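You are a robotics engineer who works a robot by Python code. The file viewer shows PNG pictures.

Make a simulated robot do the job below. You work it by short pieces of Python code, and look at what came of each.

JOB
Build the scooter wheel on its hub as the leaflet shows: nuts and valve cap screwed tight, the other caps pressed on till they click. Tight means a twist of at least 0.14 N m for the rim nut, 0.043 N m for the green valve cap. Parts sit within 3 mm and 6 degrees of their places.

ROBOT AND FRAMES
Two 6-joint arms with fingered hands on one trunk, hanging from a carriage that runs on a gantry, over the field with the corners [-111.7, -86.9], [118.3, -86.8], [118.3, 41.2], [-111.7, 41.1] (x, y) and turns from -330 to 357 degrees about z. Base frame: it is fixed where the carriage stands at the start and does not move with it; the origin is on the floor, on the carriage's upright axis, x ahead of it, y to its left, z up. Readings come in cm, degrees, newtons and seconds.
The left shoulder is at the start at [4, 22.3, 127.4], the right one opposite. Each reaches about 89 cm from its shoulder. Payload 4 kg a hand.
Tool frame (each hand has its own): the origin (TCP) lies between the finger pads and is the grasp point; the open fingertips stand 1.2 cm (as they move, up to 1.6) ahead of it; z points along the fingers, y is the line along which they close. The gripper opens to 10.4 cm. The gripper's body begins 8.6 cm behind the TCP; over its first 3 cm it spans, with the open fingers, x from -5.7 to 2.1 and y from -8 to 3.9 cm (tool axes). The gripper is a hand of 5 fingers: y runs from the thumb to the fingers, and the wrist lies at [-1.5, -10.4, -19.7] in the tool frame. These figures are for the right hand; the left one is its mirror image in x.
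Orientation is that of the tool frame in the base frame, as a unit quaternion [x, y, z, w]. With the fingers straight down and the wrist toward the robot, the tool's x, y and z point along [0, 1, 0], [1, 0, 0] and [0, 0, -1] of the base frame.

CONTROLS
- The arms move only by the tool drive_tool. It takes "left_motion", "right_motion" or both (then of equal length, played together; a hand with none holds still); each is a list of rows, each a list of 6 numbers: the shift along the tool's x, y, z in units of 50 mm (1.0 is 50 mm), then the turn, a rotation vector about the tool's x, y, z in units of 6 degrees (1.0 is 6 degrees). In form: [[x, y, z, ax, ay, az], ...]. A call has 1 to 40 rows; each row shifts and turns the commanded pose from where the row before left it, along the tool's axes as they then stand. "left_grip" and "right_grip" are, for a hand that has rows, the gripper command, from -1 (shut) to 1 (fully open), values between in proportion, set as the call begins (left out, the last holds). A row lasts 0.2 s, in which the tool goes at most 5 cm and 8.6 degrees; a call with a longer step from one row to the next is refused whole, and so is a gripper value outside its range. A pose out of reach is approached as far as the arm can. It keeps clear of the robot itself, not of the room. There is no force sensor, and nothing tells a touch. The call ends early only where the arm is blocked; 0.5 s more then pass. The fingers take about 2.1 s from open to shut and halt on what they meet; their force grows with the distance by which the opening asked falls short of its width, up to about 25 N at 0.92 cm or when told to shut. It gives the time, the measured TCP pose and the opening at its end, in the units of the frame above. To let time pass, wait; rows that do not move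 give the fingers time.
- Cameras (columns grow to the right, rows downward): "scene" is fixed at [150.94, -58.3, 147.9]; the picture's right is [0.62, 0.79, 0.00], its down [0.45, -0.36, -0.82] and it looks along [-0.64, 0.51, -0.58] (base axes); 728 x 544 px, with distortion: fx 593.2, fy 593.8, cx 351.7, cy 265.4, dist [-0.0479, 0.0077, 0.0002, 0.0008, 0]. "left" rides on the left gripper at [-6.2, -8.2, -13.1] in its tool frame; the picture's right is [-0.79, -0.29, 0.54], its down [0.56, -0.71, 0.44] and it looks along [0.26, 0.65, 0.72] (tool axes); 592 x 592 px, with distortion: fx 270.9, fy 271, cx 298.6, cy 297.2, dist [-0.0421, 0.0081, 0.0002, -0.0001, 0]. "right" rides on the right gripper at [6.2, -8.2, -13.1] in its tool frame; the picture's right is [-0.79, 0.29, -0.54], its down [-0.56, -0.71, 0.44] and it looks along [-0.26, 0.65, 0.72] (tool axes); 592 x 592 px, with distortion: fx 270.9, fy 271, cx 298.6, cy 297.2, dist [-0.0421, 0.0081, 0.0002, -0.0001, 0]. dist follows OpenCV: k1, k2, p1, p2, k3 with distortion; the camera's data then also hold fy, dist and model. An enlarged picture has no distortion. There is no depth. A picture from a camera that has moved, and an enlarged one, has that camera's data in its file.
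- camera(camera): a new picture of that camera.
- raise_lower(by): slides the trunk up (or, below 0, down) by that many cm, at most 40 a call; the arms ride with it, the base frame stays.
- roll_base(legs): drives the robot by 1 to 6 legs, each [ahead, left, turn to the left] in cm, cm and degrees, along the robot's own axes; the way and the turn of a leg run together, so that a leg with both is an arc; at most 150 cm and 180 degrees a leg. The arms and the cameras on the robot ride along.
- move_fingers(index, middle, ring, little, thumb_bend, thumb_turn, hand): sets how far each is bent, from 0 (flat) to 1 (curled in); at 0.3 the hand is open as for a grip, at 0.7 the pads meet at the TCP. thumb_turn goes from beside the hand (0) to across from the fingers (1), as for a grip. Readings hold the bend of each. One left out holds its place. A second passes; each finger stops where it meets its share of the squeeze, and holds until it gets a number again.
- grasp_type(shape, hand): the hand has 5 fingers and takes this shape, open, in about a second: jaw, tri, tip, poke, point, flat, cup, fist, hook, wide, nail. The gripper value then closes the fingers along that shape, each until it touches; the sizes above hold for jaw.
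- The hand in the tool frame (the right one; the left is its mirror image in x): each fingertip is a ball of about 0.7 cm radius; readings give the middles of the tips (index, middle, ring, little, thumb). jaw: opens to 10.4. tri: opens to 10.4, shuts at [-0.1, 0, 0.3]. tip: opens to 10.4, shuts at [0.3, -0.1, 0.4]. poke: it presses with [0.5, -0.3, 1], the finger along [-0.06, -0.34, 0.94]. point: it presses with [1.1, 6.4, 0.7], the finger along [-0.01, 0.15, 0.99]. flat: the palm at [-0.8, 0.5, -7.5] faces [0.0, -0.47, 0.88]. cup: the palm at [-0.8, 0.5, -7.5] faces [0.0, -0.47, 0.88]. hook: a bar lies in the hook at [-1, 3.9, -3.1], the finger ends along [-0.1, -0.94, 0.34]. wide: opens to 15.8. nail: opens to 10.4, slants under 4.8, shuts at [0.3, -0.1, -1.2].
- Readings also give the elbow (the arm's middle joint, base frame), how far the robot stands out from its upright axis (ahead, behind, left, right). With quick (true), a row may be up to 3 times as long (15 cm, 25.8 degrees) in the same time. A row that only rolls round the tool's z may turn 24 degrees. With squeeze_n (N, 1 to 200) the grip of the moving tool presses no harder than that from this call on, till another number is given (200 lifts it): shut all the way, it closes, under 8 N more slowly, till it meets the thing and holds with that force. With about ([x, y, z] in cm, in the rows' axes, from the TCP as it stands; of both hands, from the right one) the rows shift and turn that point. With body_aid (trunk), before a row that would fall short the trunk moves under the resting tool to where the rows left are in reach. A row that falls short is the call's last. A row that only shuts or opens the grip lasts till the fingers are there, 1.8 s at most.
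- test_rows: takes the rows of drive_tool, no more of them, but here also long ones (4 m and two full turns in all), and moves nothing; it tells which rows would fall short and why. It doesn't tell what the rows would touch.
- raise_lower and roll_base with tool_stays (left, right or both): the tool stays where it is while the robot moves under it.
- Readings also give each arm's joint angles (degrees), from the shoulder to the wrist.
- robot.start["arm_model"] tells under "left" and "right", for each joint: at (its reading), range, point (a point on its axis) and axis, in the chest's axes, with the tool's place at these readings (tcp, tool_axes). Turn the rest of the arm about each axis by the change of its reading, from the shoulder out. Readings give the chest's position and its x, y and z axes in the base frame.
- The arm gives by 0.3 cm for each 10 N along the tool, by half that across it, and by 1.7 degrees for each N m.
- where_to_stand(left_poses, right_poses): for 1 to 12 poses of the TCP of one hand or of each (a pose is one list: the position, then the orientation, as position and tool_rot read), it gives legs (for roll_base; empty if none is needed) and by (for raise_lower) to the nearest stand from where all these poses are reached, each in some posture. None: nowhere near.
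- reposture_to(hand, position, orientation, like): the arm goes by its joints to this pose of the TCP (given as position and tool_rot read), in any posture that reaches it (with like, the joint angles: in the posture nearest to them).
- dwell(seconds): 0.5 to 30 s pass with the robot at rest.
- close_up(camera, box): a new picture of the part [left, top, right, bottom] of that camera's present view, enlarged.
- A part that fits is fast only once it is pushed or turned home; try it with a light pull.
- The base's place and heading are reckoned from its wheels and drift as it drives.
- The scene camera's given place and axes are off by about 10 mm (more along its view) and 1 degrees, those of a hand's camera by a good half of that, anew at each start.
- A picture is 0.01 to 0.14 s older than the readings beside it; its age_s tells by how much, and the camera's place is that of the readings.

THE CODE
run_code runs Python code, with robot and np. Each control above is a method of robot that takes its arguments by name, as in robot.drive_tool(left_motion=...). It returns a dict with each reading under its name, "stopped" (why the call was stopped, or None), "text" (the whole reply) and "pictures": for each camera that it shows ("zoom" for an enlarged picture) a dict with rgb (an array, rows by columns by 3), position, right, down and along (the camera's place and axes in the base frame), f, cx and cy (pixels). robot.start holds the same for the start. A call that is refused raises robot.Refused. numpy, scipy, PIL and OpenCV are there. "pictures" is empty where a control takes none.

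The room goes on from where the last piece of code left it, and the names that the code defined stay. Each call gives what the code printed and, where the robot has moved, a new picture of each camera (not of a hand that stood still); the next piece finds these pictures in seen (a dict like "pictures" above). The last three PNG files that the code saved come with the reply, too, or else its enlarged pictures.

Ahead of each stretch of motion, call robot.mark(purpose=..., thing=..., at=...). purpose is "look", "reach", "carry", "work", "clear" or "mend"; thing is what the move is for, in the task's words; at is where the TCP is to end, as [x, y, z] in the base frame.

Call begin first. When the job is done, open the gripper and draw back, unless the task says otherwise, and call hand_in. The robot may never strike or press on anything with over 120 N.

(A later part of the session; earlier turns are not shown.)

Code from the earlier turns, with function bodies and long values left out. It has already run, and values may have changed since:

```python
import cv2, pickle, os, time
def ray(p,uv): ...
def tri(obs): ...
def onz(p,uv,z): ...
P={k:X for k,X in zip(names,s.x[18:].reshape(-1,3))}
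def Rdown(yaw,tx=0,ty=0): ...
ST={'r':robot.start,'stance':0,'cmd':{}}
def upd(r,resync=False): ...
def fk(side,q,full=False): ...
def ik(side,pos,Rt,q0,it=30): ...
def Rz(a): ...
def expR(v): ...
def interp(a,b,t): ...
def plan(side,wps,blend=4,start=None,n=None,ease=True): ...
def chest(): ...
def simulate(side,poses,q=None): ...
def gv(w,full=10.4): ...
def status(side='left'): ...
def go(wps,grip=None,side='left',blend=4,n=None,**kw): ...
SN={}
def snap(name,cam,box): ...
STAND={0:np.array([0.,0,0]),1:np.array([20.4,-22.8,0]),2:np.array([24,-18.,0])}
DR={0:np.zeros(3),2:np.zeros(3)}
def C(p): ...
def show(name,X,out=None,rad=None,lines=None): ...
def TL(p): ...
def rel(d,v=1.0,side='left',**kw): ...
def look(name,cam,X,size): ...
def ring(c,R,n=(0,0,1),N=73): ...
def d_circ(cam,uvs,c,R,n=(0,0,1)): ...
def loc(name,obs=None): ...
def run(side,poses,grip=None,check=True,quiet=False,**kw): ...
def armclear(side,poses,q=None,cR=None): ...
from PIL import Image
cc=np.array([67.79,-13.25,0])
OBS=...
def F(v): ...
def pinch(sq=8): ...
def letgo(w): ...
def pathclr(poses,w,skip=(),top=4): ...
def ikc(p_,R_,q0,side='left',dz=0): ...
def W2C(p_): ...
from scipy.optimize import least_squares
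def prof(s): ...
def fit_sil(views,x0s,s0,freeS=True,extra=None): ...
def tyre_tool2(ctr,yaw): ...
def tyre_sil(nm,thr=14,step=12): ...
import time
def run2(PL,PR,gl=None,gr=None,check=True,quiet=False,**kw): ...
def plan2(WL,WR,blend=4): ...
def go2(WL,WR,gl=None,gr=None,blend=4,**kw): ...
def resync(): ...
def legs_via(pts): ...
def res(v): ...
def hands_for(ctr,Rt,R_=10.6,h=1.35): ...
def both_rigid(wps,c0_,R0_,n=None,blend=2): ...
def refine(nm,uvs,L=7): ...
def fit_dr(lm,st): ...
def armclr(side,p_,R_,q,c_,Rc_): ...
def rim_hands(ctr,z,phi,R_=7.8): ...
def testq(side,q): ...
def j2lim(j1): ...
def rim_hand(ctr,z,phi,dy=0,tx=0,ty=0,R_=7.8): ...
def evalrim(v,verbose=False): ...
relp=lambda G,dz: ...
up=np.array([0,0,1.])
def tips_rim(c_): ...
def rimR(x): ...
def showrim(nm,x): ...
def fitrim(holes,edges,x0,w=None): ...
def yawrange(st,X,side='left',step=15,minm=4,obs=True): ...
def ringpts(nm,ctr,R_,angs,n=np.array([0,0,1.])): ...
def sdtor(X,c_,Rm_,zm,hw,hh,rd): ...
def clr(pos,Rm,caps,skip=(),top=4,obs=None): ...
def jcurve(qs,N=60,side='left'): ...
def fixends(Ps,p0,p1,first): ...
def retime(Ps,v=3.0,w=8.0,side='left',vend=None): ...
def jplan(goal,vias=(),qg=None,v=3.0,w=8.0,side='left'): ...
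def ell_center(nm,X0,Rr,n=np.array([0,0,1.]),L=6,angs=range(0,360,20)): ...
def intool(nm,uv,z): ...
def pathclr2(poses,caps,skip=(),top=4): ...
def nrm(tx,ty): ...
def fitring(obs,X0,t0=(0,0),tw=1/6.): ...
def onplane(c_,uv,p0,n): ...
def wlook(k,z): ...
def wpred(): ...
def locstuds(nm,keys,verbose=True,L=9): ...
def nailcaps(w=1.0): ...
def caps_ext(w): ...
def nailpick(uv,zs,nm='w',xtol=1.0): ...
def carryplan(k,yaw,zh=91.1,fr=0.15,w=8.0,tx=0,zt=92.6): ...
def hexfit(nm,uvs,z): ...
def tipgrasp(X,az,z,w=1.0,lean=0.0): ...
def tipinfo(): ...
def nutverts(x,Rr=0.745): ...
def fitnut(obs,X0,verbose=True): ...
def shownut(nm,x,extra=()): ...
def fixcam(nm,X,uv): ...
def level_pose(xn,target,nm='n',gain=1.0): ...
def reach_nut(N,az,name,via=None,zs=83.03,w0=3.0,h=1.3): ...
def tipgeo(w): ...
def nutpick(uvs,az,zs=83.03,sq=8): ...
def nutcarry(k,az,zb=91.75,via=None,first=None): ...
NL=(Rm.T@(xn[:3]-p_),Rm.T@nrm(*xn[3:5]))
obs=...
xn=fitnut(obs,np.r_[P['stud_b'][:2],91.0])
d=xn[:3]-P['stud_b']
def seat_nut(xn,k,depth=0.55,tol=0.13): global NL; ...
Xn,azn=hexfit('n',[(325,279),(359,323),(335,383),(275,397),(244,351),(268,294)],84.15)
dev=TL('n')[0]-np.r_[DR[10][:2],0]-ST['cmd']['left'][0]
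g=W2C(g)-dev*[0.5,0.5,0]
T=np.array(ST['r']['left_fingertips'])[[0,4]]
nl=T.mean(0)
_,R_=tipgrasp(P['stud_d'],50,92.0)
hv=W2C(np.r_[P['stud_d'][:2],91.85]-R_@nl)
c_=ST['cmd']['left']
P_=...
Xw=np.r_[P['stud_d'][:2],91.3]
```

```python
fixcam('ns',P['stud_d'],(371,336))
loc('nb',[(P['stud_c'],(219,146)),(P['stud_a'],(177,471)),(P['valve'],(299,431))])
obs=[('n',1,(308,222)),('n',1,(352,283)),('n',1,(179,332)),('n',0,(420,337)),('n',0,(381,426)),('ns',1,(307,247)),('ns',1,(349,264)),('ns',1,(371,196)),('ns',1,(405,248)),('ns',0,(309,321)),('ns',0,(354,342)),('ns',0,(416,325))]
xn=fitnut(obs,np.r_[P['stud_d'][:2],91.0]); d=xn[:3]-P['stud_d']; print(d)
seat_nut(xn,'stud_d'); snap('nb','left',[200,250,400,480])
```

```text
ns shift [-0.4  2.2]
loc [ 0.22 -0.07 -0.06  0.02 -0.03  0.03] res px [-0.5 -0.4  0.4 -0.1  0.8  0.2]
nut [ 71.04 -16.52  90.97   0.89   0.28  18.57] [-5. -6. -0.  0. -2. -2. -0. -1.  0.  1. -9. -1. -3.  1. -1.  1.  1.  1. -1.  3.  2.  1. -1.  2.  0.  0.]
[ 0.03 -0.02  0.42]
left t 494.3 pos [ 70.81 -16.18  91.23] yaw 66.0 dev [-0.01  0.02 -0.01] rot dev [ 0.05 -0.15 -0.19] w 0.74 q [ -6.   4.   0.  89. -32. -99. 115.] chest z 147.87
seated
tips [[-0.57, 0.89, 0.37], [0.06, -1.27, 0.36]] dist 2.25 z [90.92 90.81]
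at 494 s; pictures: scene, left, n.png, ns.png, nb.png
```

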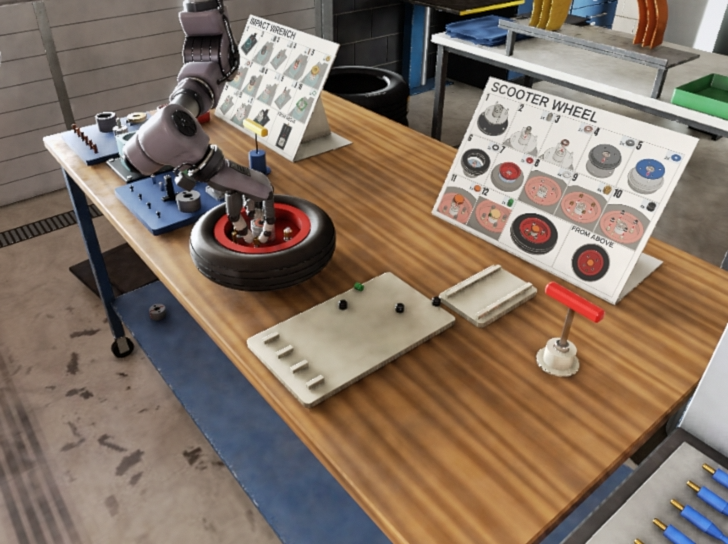

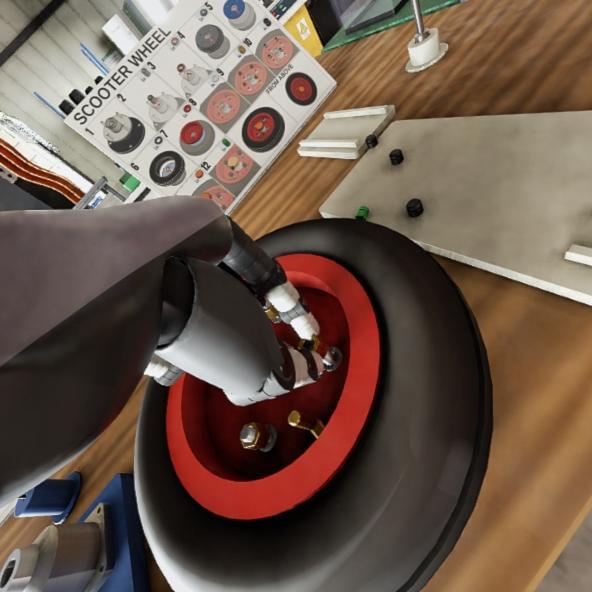

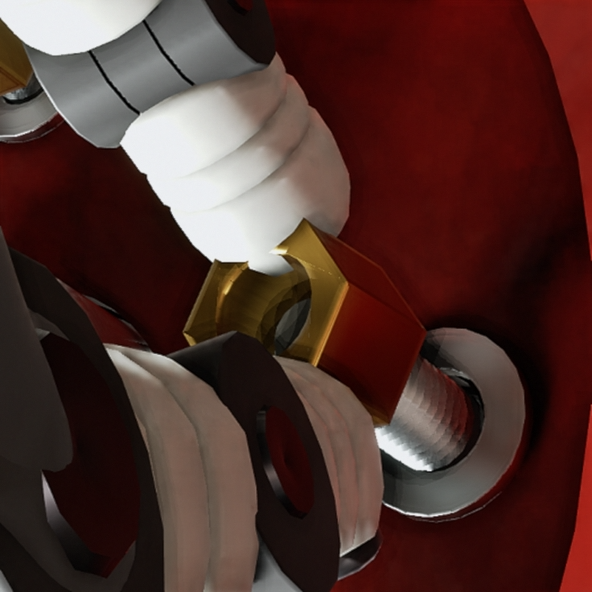

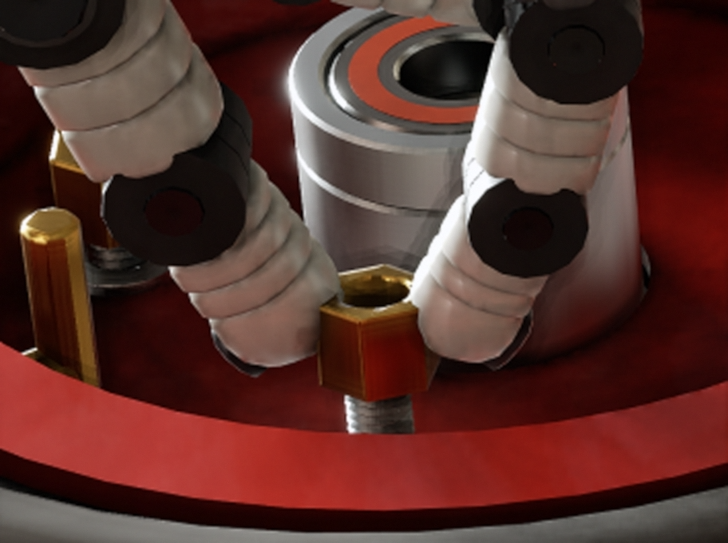

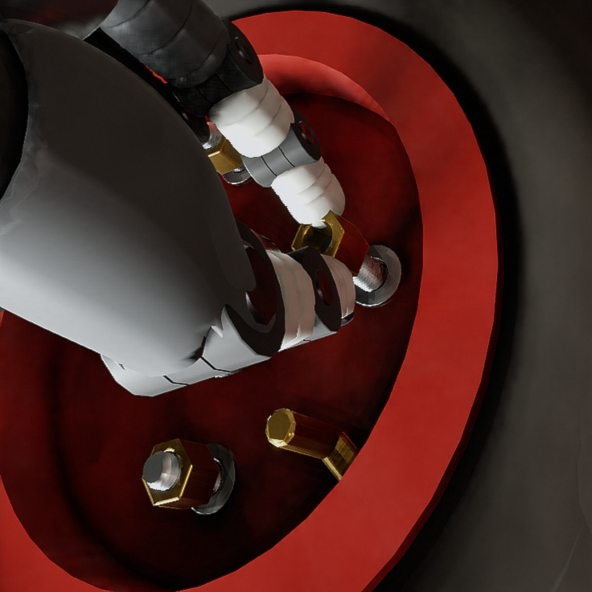

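```python
robot.mark(purpose='clear',thing='brass nut',at=F(ST['cmd']['left'][0]+[0,0,3]))
letgo(2.1); look('ns','scene',np.r_[P['stud_d'][:2],89.5],40); OBS['nutd']=('c',P['stud_d'][:2].copy(),0.75,88.4,90.15)
for n in ('T2','T3'): Image.fromarray(SN[n]['rgb']).save(n+'.png')
```

```text
at 496 s; pictures: scene, left, ns.png, T2.png, T3.png
```

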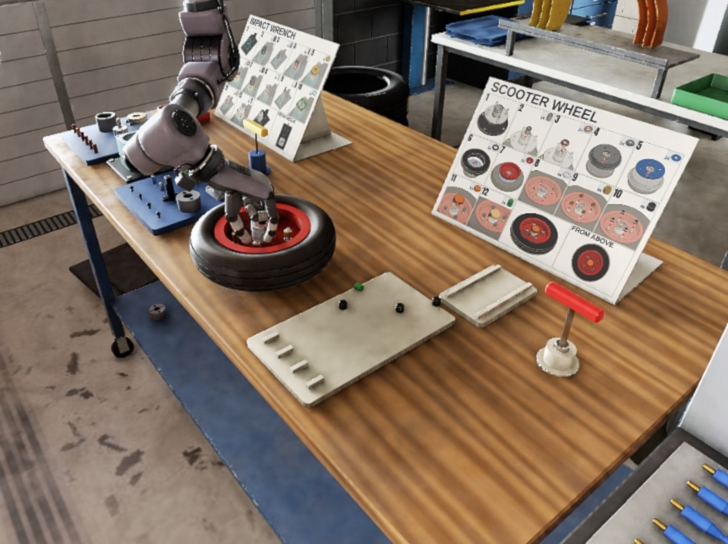

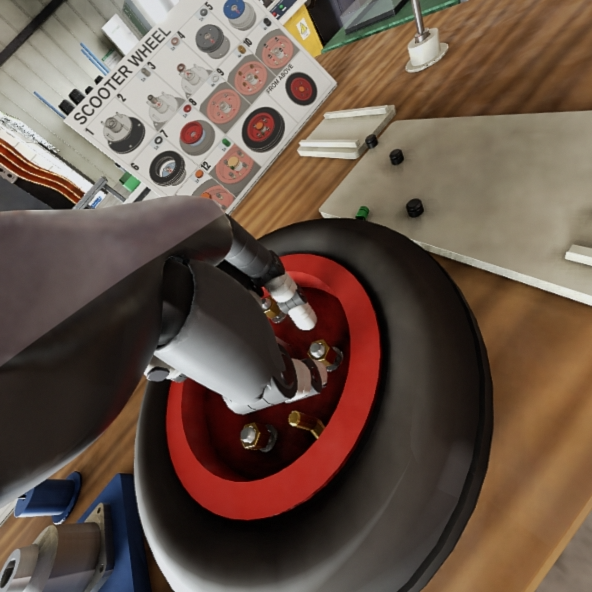

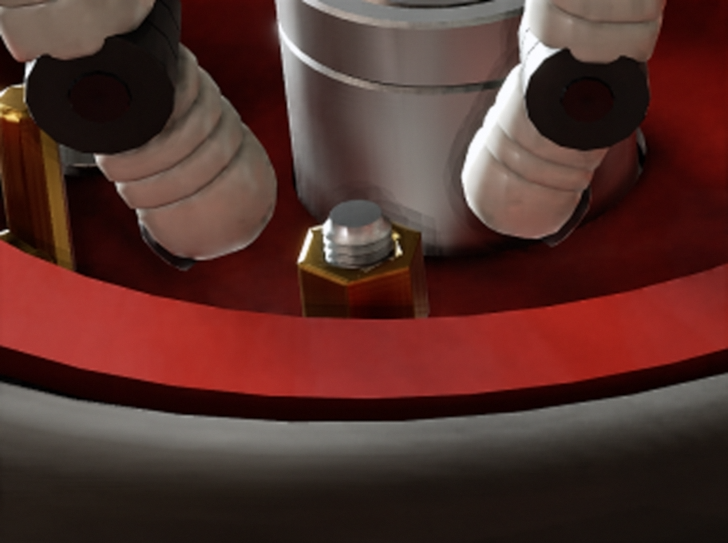

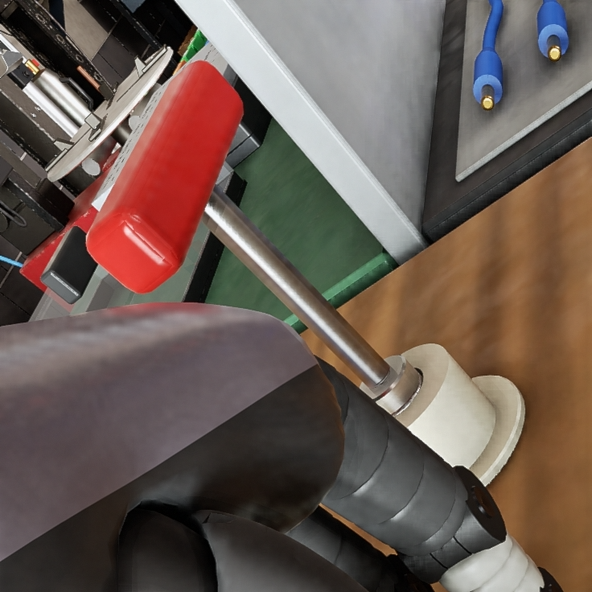

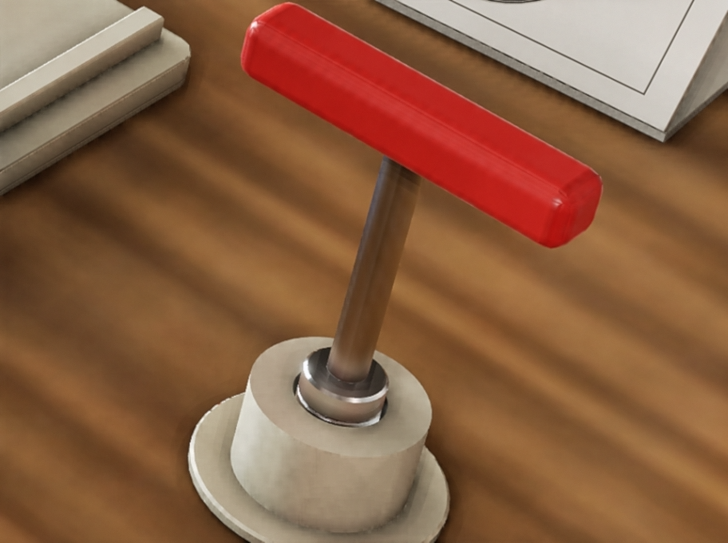

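```python
from scipy.spatial import ConvexHull
def redmask(nm,roi=None):
    im=SN[nm]['rgb'].astype(int); m=((im[...,0]>110)&(im[...,0]>1.9*im[...,1])&(im[...,0]>1.9*im[...,2])&(np.abs(im[...,1]-im[...,2])<22)).astype(np.uint8)
    if roi is not None: mm=np.zeros_like(m); cv2.fillPoly(mm,[np.array(roi,np.int32)],1); m*=mm
    m=cv2.morphologyEx(m,cv2.MORPH_OPEN,np.ones((3,3),np.uint8)); n,lab,stt,_=cv2.connectedComponentsWithStats(m); m=(lab==1+stt[1:,4].argmax()).astype(np.uint8)
    cs,_=cv2.findContours(m,cv2.RETR_EXTERNAL,cv2.CHAIN_APPROX_NONE); h=cv2.convexHull(max(cs,key=len))[:,0].astype(float)
    out=[]
    for a,b in zip(h,np.roll(h,-1,0)):
        for t in np.arange(0,1,12/max(np.linalg.norm(b-a),12)): out.append(a+(b-a)*t)
    return np.array(out)
def bar_res(c_,U,ctr,Rm,half,rd):
    # signed distance of each ray to a rounded box
    out=[]
    ts=np.linspace(-7,7,141)
    for uv in U:
        o,d=ray(c_,uv); t0=(ctr-o)@d; X=(o+d*(t0+ts)[:,None]-ctr)@Rm; q=np.abs(X)-(half-rd)
        out.append((np.linalg.norm(np.maximum(q,0),axis=1)+np.minimum(q.max(1),0)-rd).min())
    return np.array(out)
U2=redmask('T2',[(200,50),(255,100),(185,270),(140,300),(92,262),(84,235),(170,70)]); U3=redmask('T3')
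def res(v): 
    Rm=expR(np.radians([v[3],v[4],0]))@Rz(v[5]); return np.r_[bar_res(C(SN['T2']),U2,v[:3],Rm,v[6:9],v[9]),bar_res(C(SN['T3']),U3,v[:3],Rm,v[6:9],v[9]),v[3]/100]
s=least_squares(res,[117.1,8.2,94.5,0,0,0,4.5,0.9,0.9,0.4],loss='soft_l1',f_scale=0.03); print(s.x.round(2),np.median(np.abs(s.fun))); BAR=s.x.copy()
for k,a,b in [('socket top',(345,374),(386,378)),('holder top',(339,396),(402,391)),('shaft top',(402,165),(215,207))]: print(k,tri([(C(SN['T3']),a),(C(SN['T2']),b)]))
Xs=tri([(C(SN['T3']),(345,374)),(C(SN['T2']),(386,378))])[0]; ct=C(SN['T3']); sc=((Xs-ct['position'])@ct['along'])/ct['f']; print('R socket',45*sc,'R shaft',20*sc,'R holder',94*sc,'R base',132*sc)
```

```text
[117.19   8.34  93.8    0.72  -0.81  -1.18   4.36   0.84   0.71  -0.11] 0.028987393412475873
socket top (array([117.27,   8.11,  85.79]), [0.12, 0.12])
holder top (array([117.3 ,   8.04,  85.1 ]), [0.13, 0.13])
shaft top (array([117.25,   8.15,  92.56]), [0.06, 0.06])
R socket 1.1260596764883308 R shaft 0.500470967328147 R holder 2.3522135464422913 R base 3.3031083843657703
at 496 s; pictures: none, as the robot has not moved
```

```python
s=least_squares(res,[117.2,8.2,93.7,0,0,0,4.5,0.9,0.9,0.35],bounds=([110,0,90,-5,-5,-20,4,0.5,0.5,0.25],[125,15,97,5,5,20,6,1.3,1.3,0.5]),loss='soft_l1',f_scale=0.03); print(s.x.round(2),np.median(np.abs(s.fun))); BAR=s.x.copy()
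def boxlines(ctr,Rm,h):
    V=np.array([[a,b,c_] for a in(-1,1) for b in(-1,1) for c_ in(-1,1)])*h@Rm.T+ctr
    return [V[[i,j]] for i in range(8) for j in range(i+1,8) if bin(i^j).count('1')==1]
Rm=expR(np.radians([BAR[3],BAR[4],0]))@Rz(BAR[5]); ax=np.array([117.27,8.13,0])
for n,U in (('T2',U2),('T3',U3)):
    show(n,[BAR[:3]],out=n+'o',lines=boxlines(BAR[:3],Rm,BAR[6:9])+[ring(ax+[0,0,85.8],1.0,up),ring(ax+[0,0,85.1],2.3,up),ring(ax+[0,0,82.35],2.3,up),ring(ax+[0,0,82.35],3.25,up)])
    im=np.array(Image.open(n+'o.png'))
    for u in U: cv2.circle(im,tuple(int(v) for v in u),2,(0,255,255),-1)
    Image.fromarray(im).save(n+'o.png')
```

```text
[117.18   8.37  93.79  -0.59  -0.71  -1.16   4.42   0.92   0.75   0.25] 0.030867151102627582
at 496 s; pictures: T2o.png, T3o.png
```

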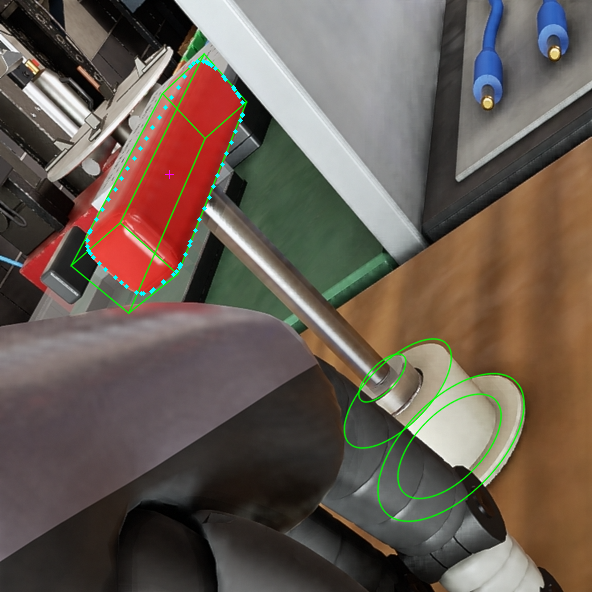

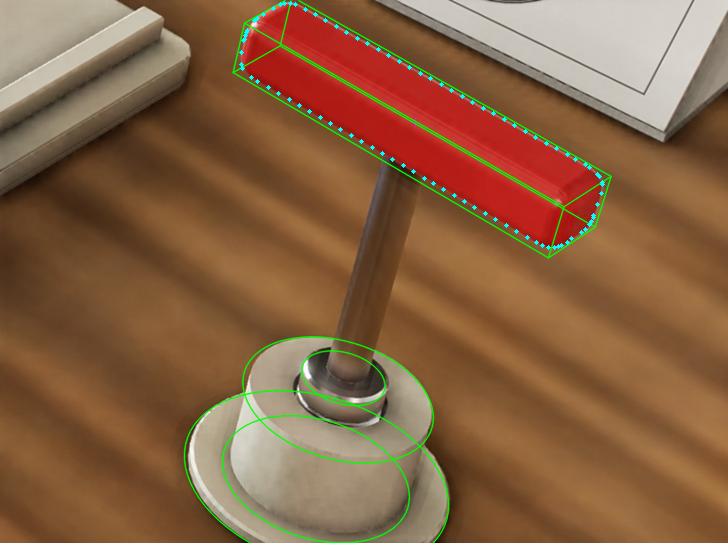

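```python
def yawspan(st,X,side='left',step=10,minm=5):
    Rc_=Rz(st[2]); c_=np.array([st[0],st[1],st[3]]); X=np.array(X,float); lim=[]; info=[]
    q00,ok,m=ik(side,Rc_.T@(X-c_),Rc_.T@Rdown(st[2]-20),[-10,25,0,90,30,-50,-20])
    if not ok: return None
    for dirn in (1,-1):
        q=q00.copy(); y=st[2]-20; jmp=0; worst=99
        for k in range(22):
            R_=Rdown(y+dirn*step); q2,ok,m=ik(side,Rc_.T@(X-c_),Rc_.T@R_,q)
            mm=min(m,(q2[1]-j2lim(q2[0]))*2,(q2[3]-15)*0.7,-q2[5]-10)
            if not ok or mm<minm: break
            jmp=max(jmp,np.abs(q2-q).max()); q=q2; y+=dirn*step
        lim.append(y); info.append((round(jmp),q2.round().astype(int)[[0,1,3,4,5,6]].tolist()))
    return lim[1],lim[0],info
res_=[]; t0=time.time()
for h in (-90,-70,-49,-30,0):
  for (a,l) in [(a,l) for a in (34,40,46) for l in (26,32,38,44)]:
    for cz in (156,162):
        b=np.r_[cc[:2],0]-Rz(h)@[a,l,0]
        if b[1]<-21 or b[1]>40: continue
        s=yawspan((b[0],b[1],h,cz),np.r_[cc[:2],100.3],step=15)
        if s: res_.append((s[1]-s[0],h,a,l,cz,b[:2].round(0).tolist(),s))
res_.sort(key=lambda t:-t[0]); print(time.time()-t0)
for x in res_[:14]: print(x)
for cz in (156,162): print(cz,yawspan((19.5,-19.5,-49,cz),np.r_[cc[:2],100.3]))
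f=fk('left',np.zeros(7),True); print('J7 axis in tool',f[1].T@f[2][6],f[1].T@(f[3][6]-f[0]))
```

```text
2.1968393325805664
(315, -90, 34, 44, 162, [24.0, 21.0], (-230, 85, [(25, [19, 17, 53, 16, -110, 172]), (22, [20, 20, 51, 27, -109, -167])]))
(315, -90, 40, 32, 162, [36.0, 27.0], (-245, 70, [(21, [26, 1, 45, -3, -108, 172]), (18, [28, 4, 44, 8, -109, -172])]))
(315, -90, 40, 38, 162, [30.0, 27.0], (-245, 70, [(22, [29, 7, 39, 0, -105, 170]), (20, [32, 9, 36, 10, -105, -172])]))
(315, -70, 34, 44, 162, [15.0, 4.0], (-210, 105, [(25, [19, 17, 53, 16, -110, 172]), (22, [20, 20, 51, 27, -109, -167])]))
(315, -70, 40, 32, 162, [24.0, 13.0], (-225, 90, [(21, [26, 1, 45, -3, -108, 172]), (18, [28, 4, 44, 8, -109, -172])]))
(315, -70, 40, 38, 162, [18.0, 11.0], (-225, 90, [(22, [29, 7, 39, 0, -105, 170]), (20, [32, 9, 36, 10, -105, -172])]))
(315, -49, 34, 44, 162, [12.0, -16.0], (-189, 126, [(25, [19, 17, 53, 16, -110, 172]), (22, [20, 20, 51, 27, -109, -167])]))
(315, -49, 40, 32, 162, [17.0, -4.0], (-204, 111, [(21, [26, 1, 45, -3, -108, 172]), (18, [28, 4, 44, 8, -109, -172])]))
(315, -49, 40, 38, 162, [13.0, -8.0], (-204, 111, [(22, [29, 7, 39, 0, -105, 170]), (20, [32, 9, 36, 10, -105, -172])]))
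(315, -30, 40, 32, 162, [17.0, -21.0], (-185, 130, [(21, [26, 1, 45, -3, -108, 172]), (18, [28, 4, 44, 8, -109, -172])]))
(300, -90, 46, 38, 156, [30.0, 33.0], (-230, 70, [(19, [41, 7, 31, -2, -108, 169]), (18, [48, 11, 18, 16, -103, -167])]))
(300, -70, 46, 38, 156, [16.0, 17.0], (-210, 90, [(19, [41, 7, 31, -2, -108, 169]), (18, [48, 11, 18, 16, -103, -167])]))
(300, -49, 46, 38, 156, [9.0, -3.0], (-189, 111, [(19, [41, 7, 31, -2, -108, 169]), (18, [48, 11, 18, 16, -103, -167])]))
(285, -90, 40, 44, 162, [24.0, 27.0], (-200, 85, [(24, [42, 14, 15, 9, -95, 172]), (21, [37, 22, 24, 38, -96, -151])]))
156 (-179, 71, [(15, [-9, 6, 96, -23, -110, 126]), (17, [-4, 30, 93, 57, -115, -133])])
162 (-189, 101, [(17, [-1, 9, 78, -4, -112, 157]), (16, [2, 21, 77, 38, -113, -153])])
J7 axis in tool [-0.  -0.6 -0.8] [  1.5   -7.13 -15.33]
at 496 s; pictures: none, as the robot has not moved
```

```python
TB=np.array([117.22,8.27,93.77])
robot.mark(purpose='reach',thing='T-handle socket wrench',at=[117.2,8.3,94.1])
r=upd(robot.raise_lower(by=8.2)); resync(); status('left')
snap('hub4','left',[200,250,420,470]); look('hub4s','scene',np.r_[cc[:2],89.5],90)
r=upd(robot.grasp_type(shape='tri',hand='left')); resync()
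c,Rc=chest(); relL=Rc.T@(ST['cmd']['left'][0]-c); print(relL)
hh=-30.0; b=TB-Rz(hh)@relL; print(b)
r=upd(robot.roll_base(legs=legs_via([(b[0]-1.0,b[1],hh)]))); resync()
ST['stance']=11; STAND[11]=np.r_[r['chest position'][:2],0]; DR[11]=np.array([0.,0,0]); status('left'); status('right')
snap('T4','left',[230,250,450,470]); look('T5','scene',(117,8.2,91),140)
```

```text
left t 497.4 pos [ 70.75 -16.18  99.37] yaw 66.0 dev [ 0.02  0.04 -0.09] rot dev [-0.08 -0.14 -0.17] w 1.96 q [ -6.   4.   0.  89. -32. -99. 114.] chest z 155.78
[ 31.3   41.13 -56.29]
[ 69.55 -11.7  150.06]
left t 501.6 pos [116.66   7.51  99.44] yaw 85.1 dev [ 0.01  0.12 -0.01] rot dev [-0.07 -0.08 -0.02] w 10.36 q [ -6.   4.   0.  89. -32. -99. 114.] chest z 155.79
right t 501.6 pos [103.89 -47.27 103.51] yaw 60.3 dev [ 0.12  0.18 -0.13] rot dev [ 0.03 -0.14  0.09] w 2.76 q [ 18.  -6.   0.  83.  32. -98. -83.] chest z 155.79
at 502 s; pictures: scene, right, left, hub4s.png, T4.png, T5.png
```

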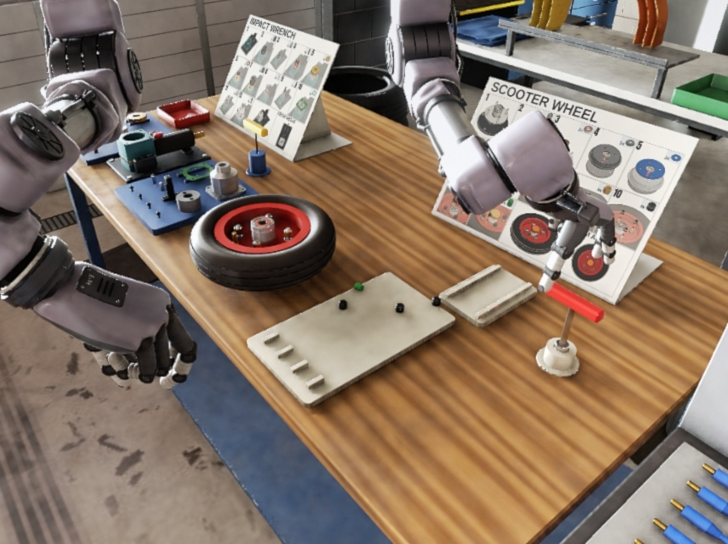

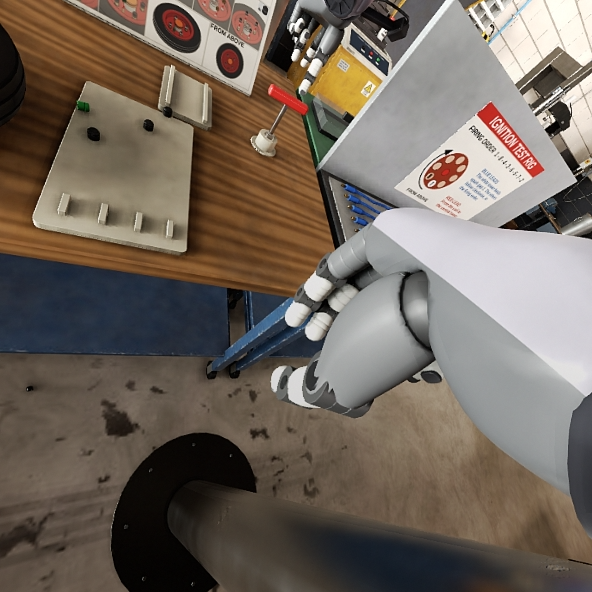

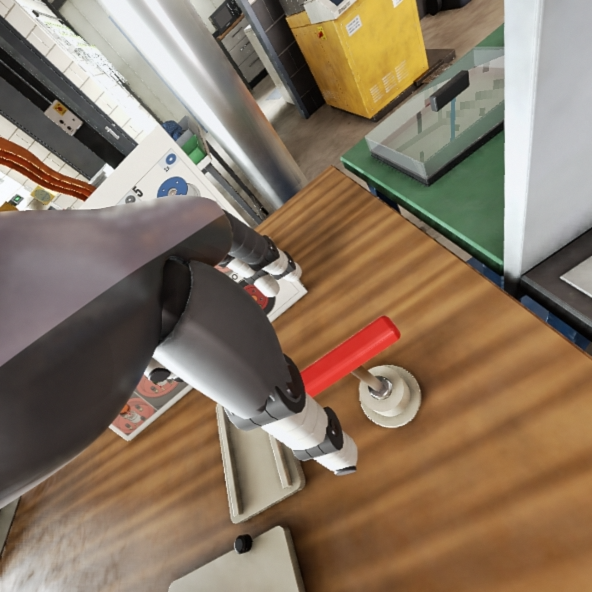

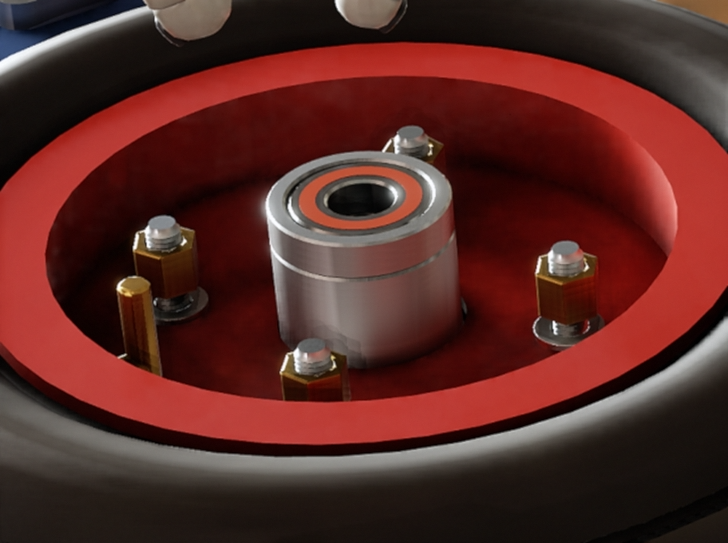

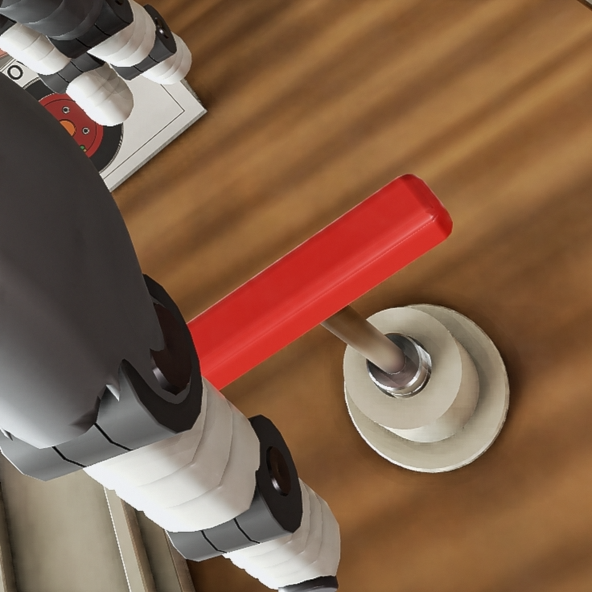

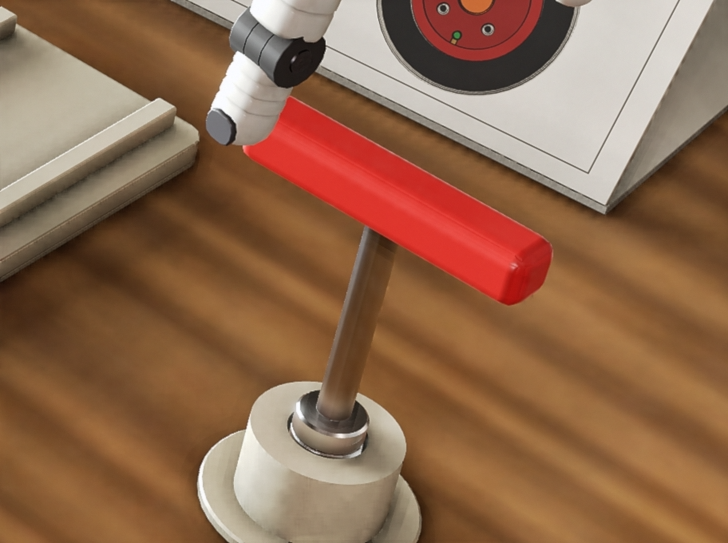

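```python
look('T6','right',(117.2,8.2,89),90)
U4=redmask('T4'); U4=U4[U4[:,0]>235]; U6=redmask('T6'); U3=redmask('T3')
def fitbar(views,x0,half=np.array([4.5,0.9,0.8]),rd=0.35,free=False):
    def res(v):
        Rm=expR(np.radians([v[3],v[4],0]))@Rz(v[5]); h=v[6:9] if free else half
        return np.r_[np.concatenate([bar_res(C(SN[n]),U,v[:3],Rm,h,rd) for n,U in views]),v[3]/100]
    s=least_squares(res,np.r_[x0,half] if free else x0,loss='soft_l1',f_scale=0.03); print('bar',s.x.round(2),np.median(np.abs(s.fun)).round(3)); return s.x
xb=fitbar([('T4',U4),('T6',U6)],np.r_[TB,0,0,0],free=True)
xb3=fitbar([('T4',U4),('T6',U6),('T3',U3),('T2',U2)],np.r_[TB,0,0,0],free=True)
print(ell_center('T4',np.r_[117.27,8.13,85.1],2.3,angs=range(100,360,20),L=12),ell_center('T4',np.r_[117.27,8.13,82.35],3.2,angs=list(range(-150,40,15)),L=12),onz(C(SN['T4']),(398,364),85.3))
show('T6',[xb[:3]],out='T6o',lines=boxlines(xb[:3],Rz(xb[5]),xb[6:9])+[ring(ax+[0,0,85.8],1.0,up),ring(ax+[0,0,85.1],2.3,up)])
```

```text
bar [117.46   8.21  93.85  -1.56  -0.44  -0.21   4.25   0.83   0.88] 0.009
bar [117.26   8.22  93.85   0.76  -0.3    0.11   4.42   0.86   0.85] 0.044
(array([117.07,   8.18,  85.1 ]), np.float64(4.5786382807168025)) (array([117.23,   8.25,  82.35]), np.float64(0.24005911253701723)) [117.24   8.25  85.3 ]
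at 502 s; pictures: T6.png, T6o.png
```

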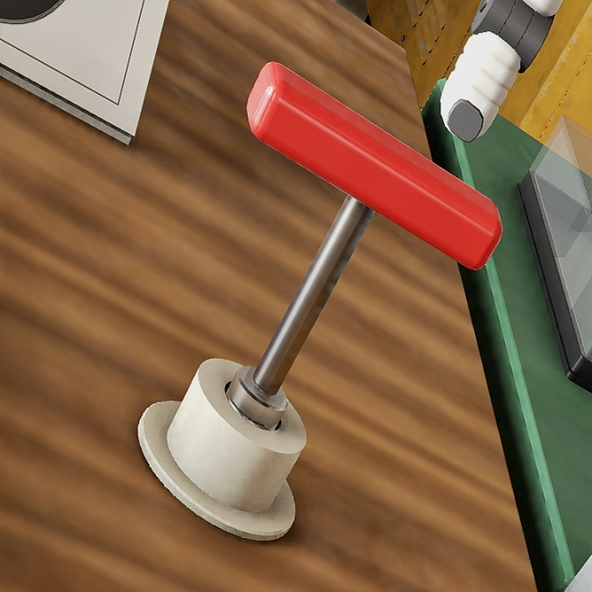

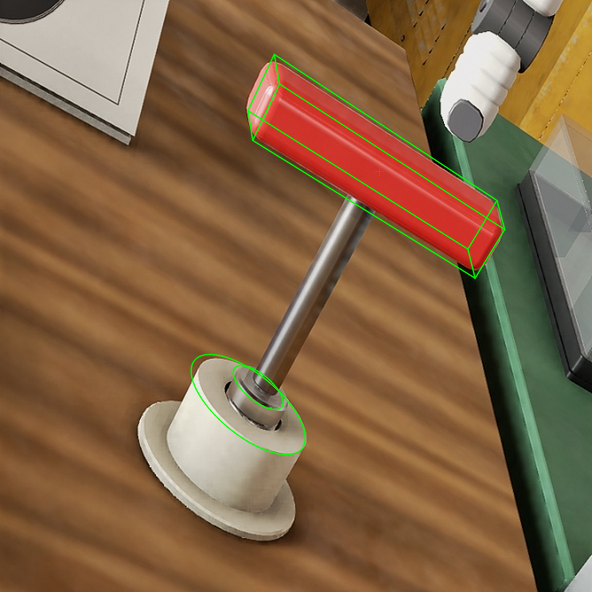

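```python
TB=np.array([117.24,8.23,93.85]); HOLD=np.array([117.24,8.22,0.]); HALF=np.array([4.5,0.85,0.85])
R_=Rdown(90); g=TB-R_@[0.03,-0.1,0.33]
P_=plan('left',[(g+[0,0,2.2],R_,0.9,2),(g,R_,0.7)],blend=1); print(len(P_),simulate('left',P_))
r=run('left',P_,grip=gv(4.2),squeeze_n=200); print(r['left_fingertips'])
pinch(200); print(ST['r']['left_fingertips'])
snap('T4','left',[240,270,420,450]); look('T6','right',(117.2,8.2,90),90); look('T5','scene',(117,8.2,91),140)
```

```text
8 {'ok': True, 'margin': np.float64(15.6), 'jump': np.float64(1.9), 'elbow_z': 121, 'q': array([ -3.,   6.,   0.,  78., -26., -94., 122.])}
left t 503.5 pos [117.28   8.47  94.12] yaw 89.8 dev [ 0.01  0.14 -0.06] rot dev [ 0.11 -0.   -0.23] w 4.17 q [ -3.   6.   0.  78. -26. -94. 122.] chest z 155.79
[[-0.81, 2.81, 0.42], [1.0, 2.88, 0.4], [2.62, -0.76, -5.43], [4.19, -0.84, -6.2], [-0.06, -2.92, 0.38]]
left t 505.4 pos [117.27   8.46  94.11] yaw 89.8 dev [ 0.    0.13 -0.07] rot dev [ 0.11 -0.   -0.23] w 1.12 q [ -3.   6.   0.  78. -26. -94. 122.] chest z 155.79
tips [-0.66, 1.36, 0.4] [0.04, -1.42, 0.3]
[[-0.66, 1.36, 0.4], [0.99, 1.3, 0.42], [2.57, -0.72, -5.98], [4.2, -0.84, -6.55], [0.04, -1.42, 0.3]]
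at 505 s; pictures: scene, left, T4.png, T6.png, T5.png
```

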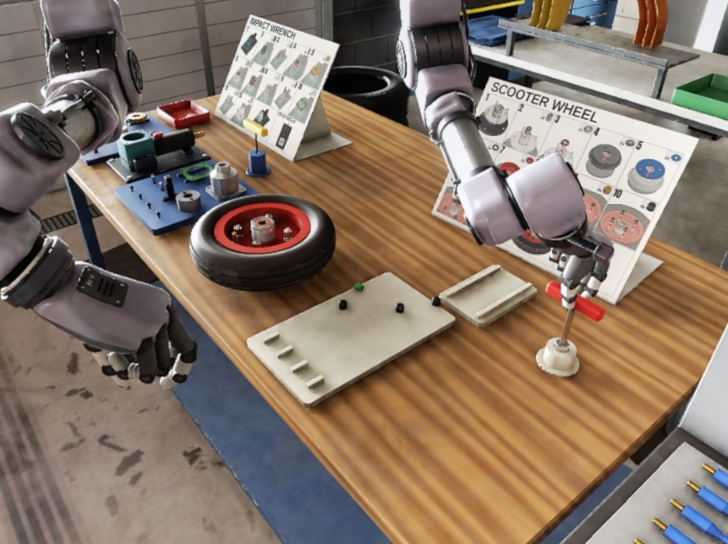

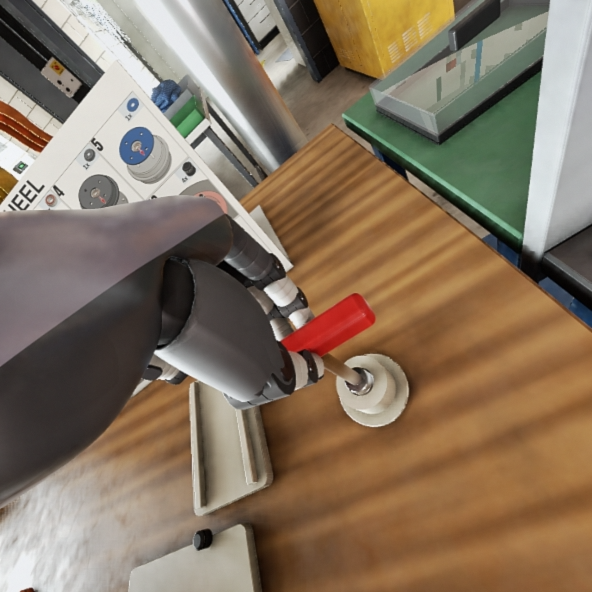

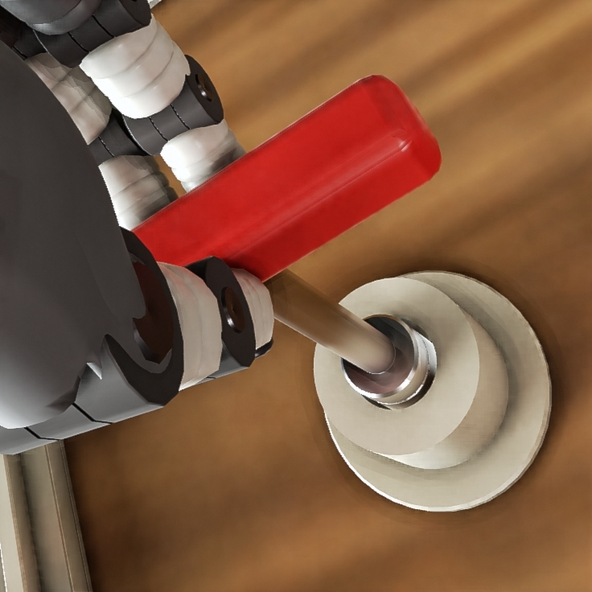

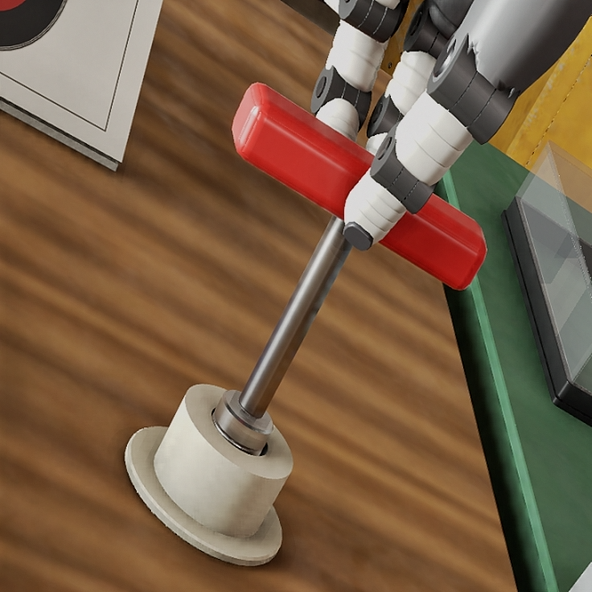

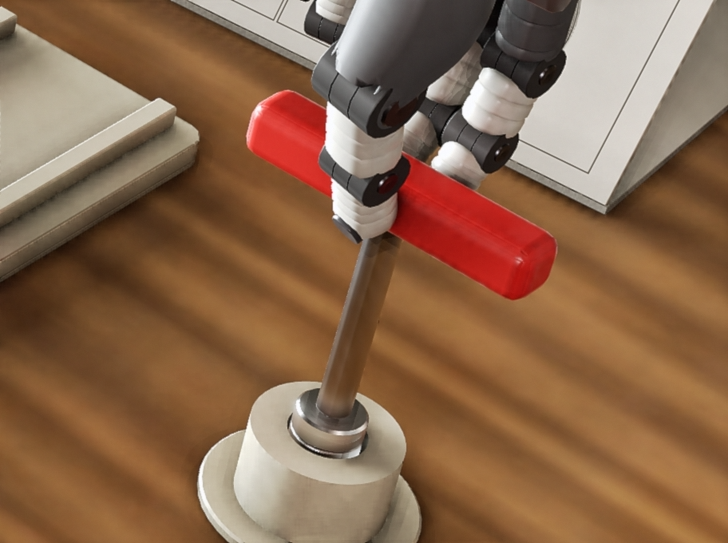

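```python
robot.mark(purpose='carry',thing='T-handle socket wrench',at=[71.0,-16.5,102.5])
r=rel([0,0,4.2],0.9); print(r['left_fingertips'])
r=upd(robot.raise_lower(by=6.4)); resync(); status('left')
Xm=np.r_[HOLD[:2],94.5]
snap('T4','left',[320,340,400,420]); look('T6','right',Xm,50); look('T5','scene',Xm,60)
```

```text
left t 507.0 pos [117.26   8.54  98.48] yaw 89.8 dev [-0.01  0.21  0.1 ] rot dev [ 0.11 -0.   -0.23] w 1.09 q [  -4.    7.    0.   87.  -25. -101.  118.] chest z 155.79
[[-0.66, 1.36, 0.4], [0.99, 1.3, 0.42], [2.69, -0.49, -6.52], [4.32, -0.87, -7.15], [0.04, -1.39, 0.25]]
left t 508.4 pos [117.29   8.56 104.63] yaw 89.8 dev [ 0.07  0.17 -0.15] rot dev [ 0.11  0.   -0.23] w 1.08 q [  -4.    7.    0.   87.  -25. -101.  118.] chest z 162.28
at 508 s; pictures: scene, right, left, T4.png, T6.png, T5.png
```

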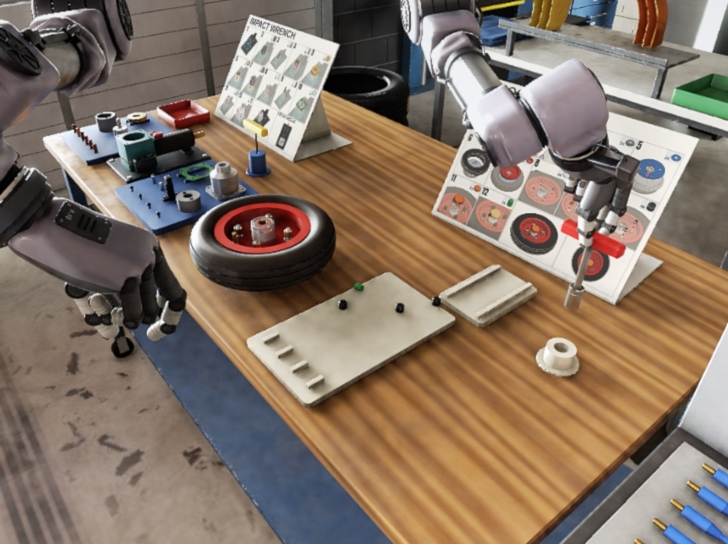

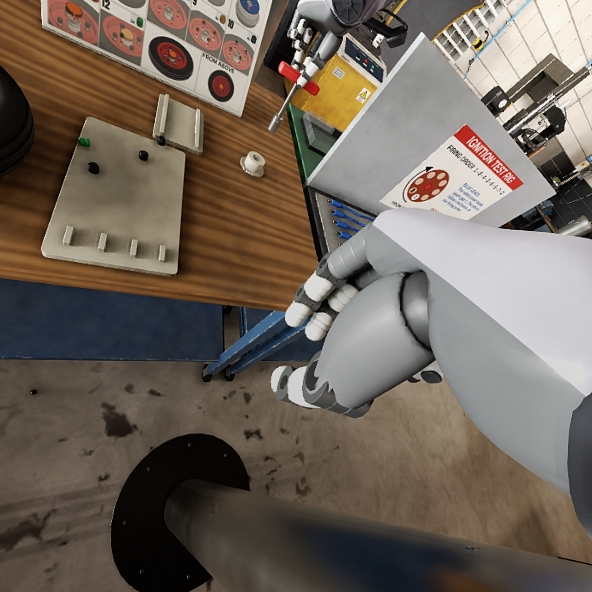

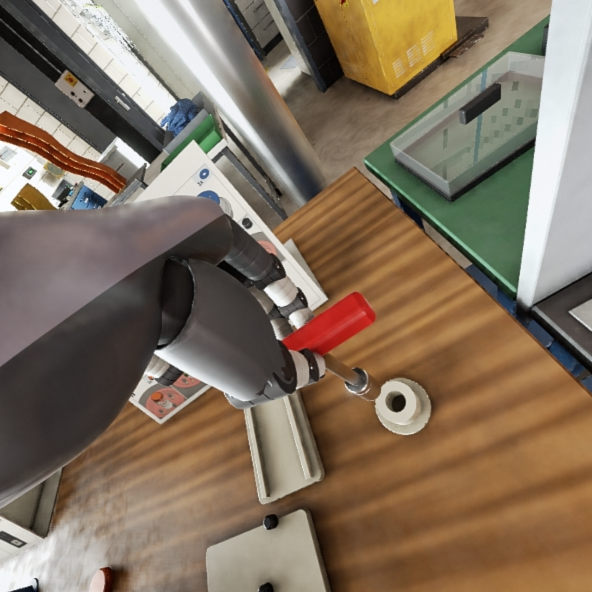

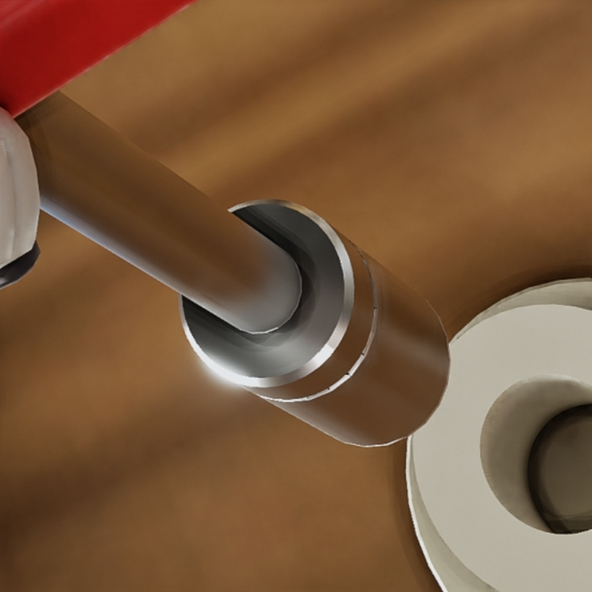

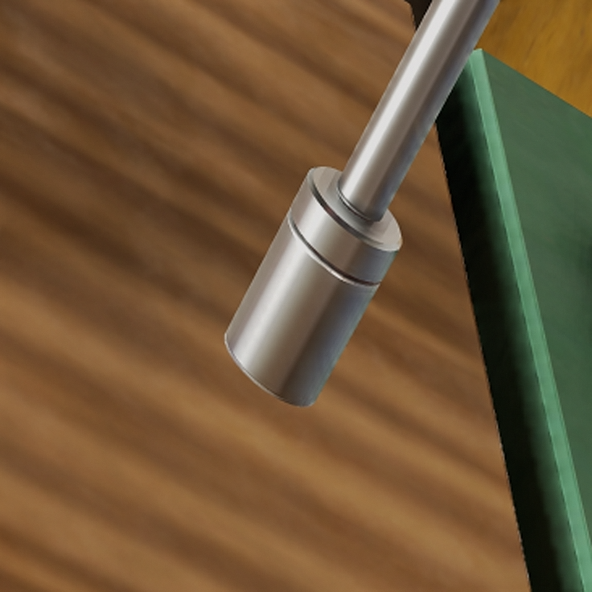

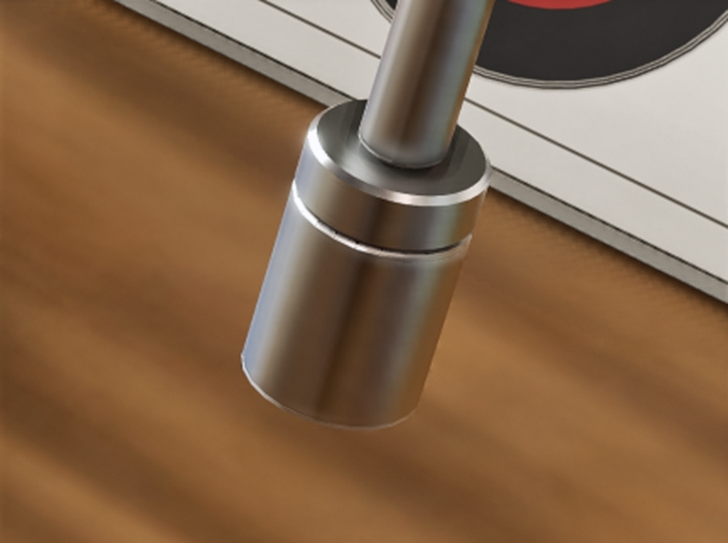

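```python
ob=[('T4',1,[(180,300),(195,350),(240,384),(290,381),(335,345),(354,290),(345,245),(315,212),(275,199),(235,206)]),('T4',0,[(449,345),(444,390),(415,432),(370,446),(335,440)]),
 ('T6',0,[(225,338),(232,358),(255,381),(285,402),(308,405)]),('T6',1,[(309,175),(402,243),(392,252),(350,235),(318,200)]),
 ('T5',0,[(242,360),(258,392),(300,417),(350,429),(395,426),(414,410)]),('T5',1,[(307,140),(320,168),(360,194),(420,207),(470,200),(490,175)])]
p_,Rm=TL('T4'); topl=np.array([0.05,-0.03,0.3])
def res(v):
    X=v[:3]; n=p_+Rm@topl-X; n/=np.linalg.norm(n)
    off={'T4':np.zeros(3),'T6':v[5:8],'T5':v[8:11]}
    return np.r_[np.concatenate([d_circ(C(SN[nm]),np.array(U,float),X+off[nm]+n*v[4]*lev,v[3],n) for nm,lev,U in ob]),v[5:]/0.06]
s=least_squares(res,np.r_[HOLD[:2],93,1.05,3.2,np.zeros(6)],loss='soft_l1',f_scale=1.5); print(s.x.round(2),s.fun.round(0)); SR,SH=s.x[3:5]
ML=Rm.T@(s.x[:3]-p_); print('mouth in tool',ML)
Image.fromarray(SN['hub4']['rgb']).save('hub4.png')
```

```text
[117.12   8.25  93.04   1.02   3.28   0.07   0.01   0.16  -0.08  -0.03  -0.  ] [-2. -0.  1. -1. -1.  1.  2.  1. -0. -0. -0. -2.  0.  0.  2.  1.  1. -0.  1. -1. -1.  1. -0.  0. -2. -0.  1. -1. -1.  2. -1. -0.  1.  1. -1. -0.  1.
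  1.  0.  3. -1. -1. -0.]
mouth in tool [ 0.16 -0.37 11.59]
at 508 s; pictures: hub4.png
```

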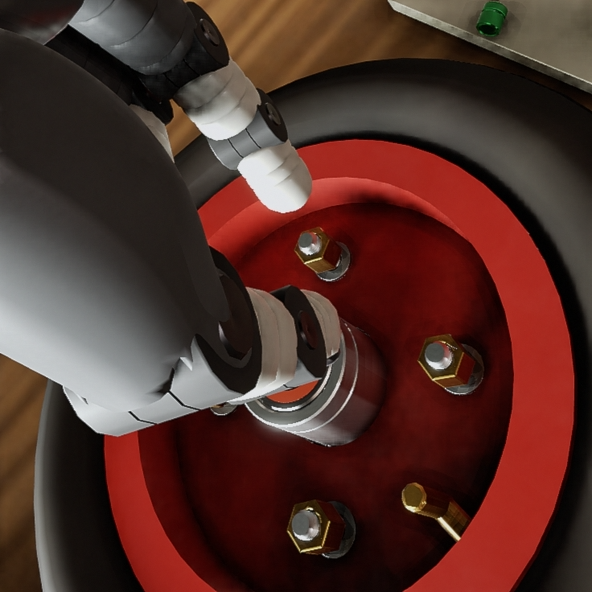

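```python
robot.mark(purpose='carry',thing='T-handle socket wrench',at=[71.0,-10.0,102.5])
r=upd(robot.roll_base(legs=legs_via([(19.5,-17.5,-49)]))); resync()
ST['stance']=12; STAND[12]=np.r_[r['chest position'][:2],0]; DR[12]=np.array([0.,0,0]); status('left'); print(r['chest position'],r['robot x, y, heading'])
look('h','left',np.r_[cc[:2],90],150); look('hs','scene',np.r_[cc[:2],91],90); look('hr','right',np.r_[cc[:2],91],80)
```

```text
left t 511.5 pos [ 71.27 -14.27 104.77] yaw 70.1 dev [ 0.07  0.02 -0.01] rot dev [-0.08  0.05 -0.11] w 1.08 q [  -4.    7.    0.   87.  -25. -101.  118.] chest z 162.24
[18.76, -18.02, 162.24] [19.13, -18.09, -49.6]
at 512 s; pictures: scene, right, left, h.png, hs.png, hr.png
```

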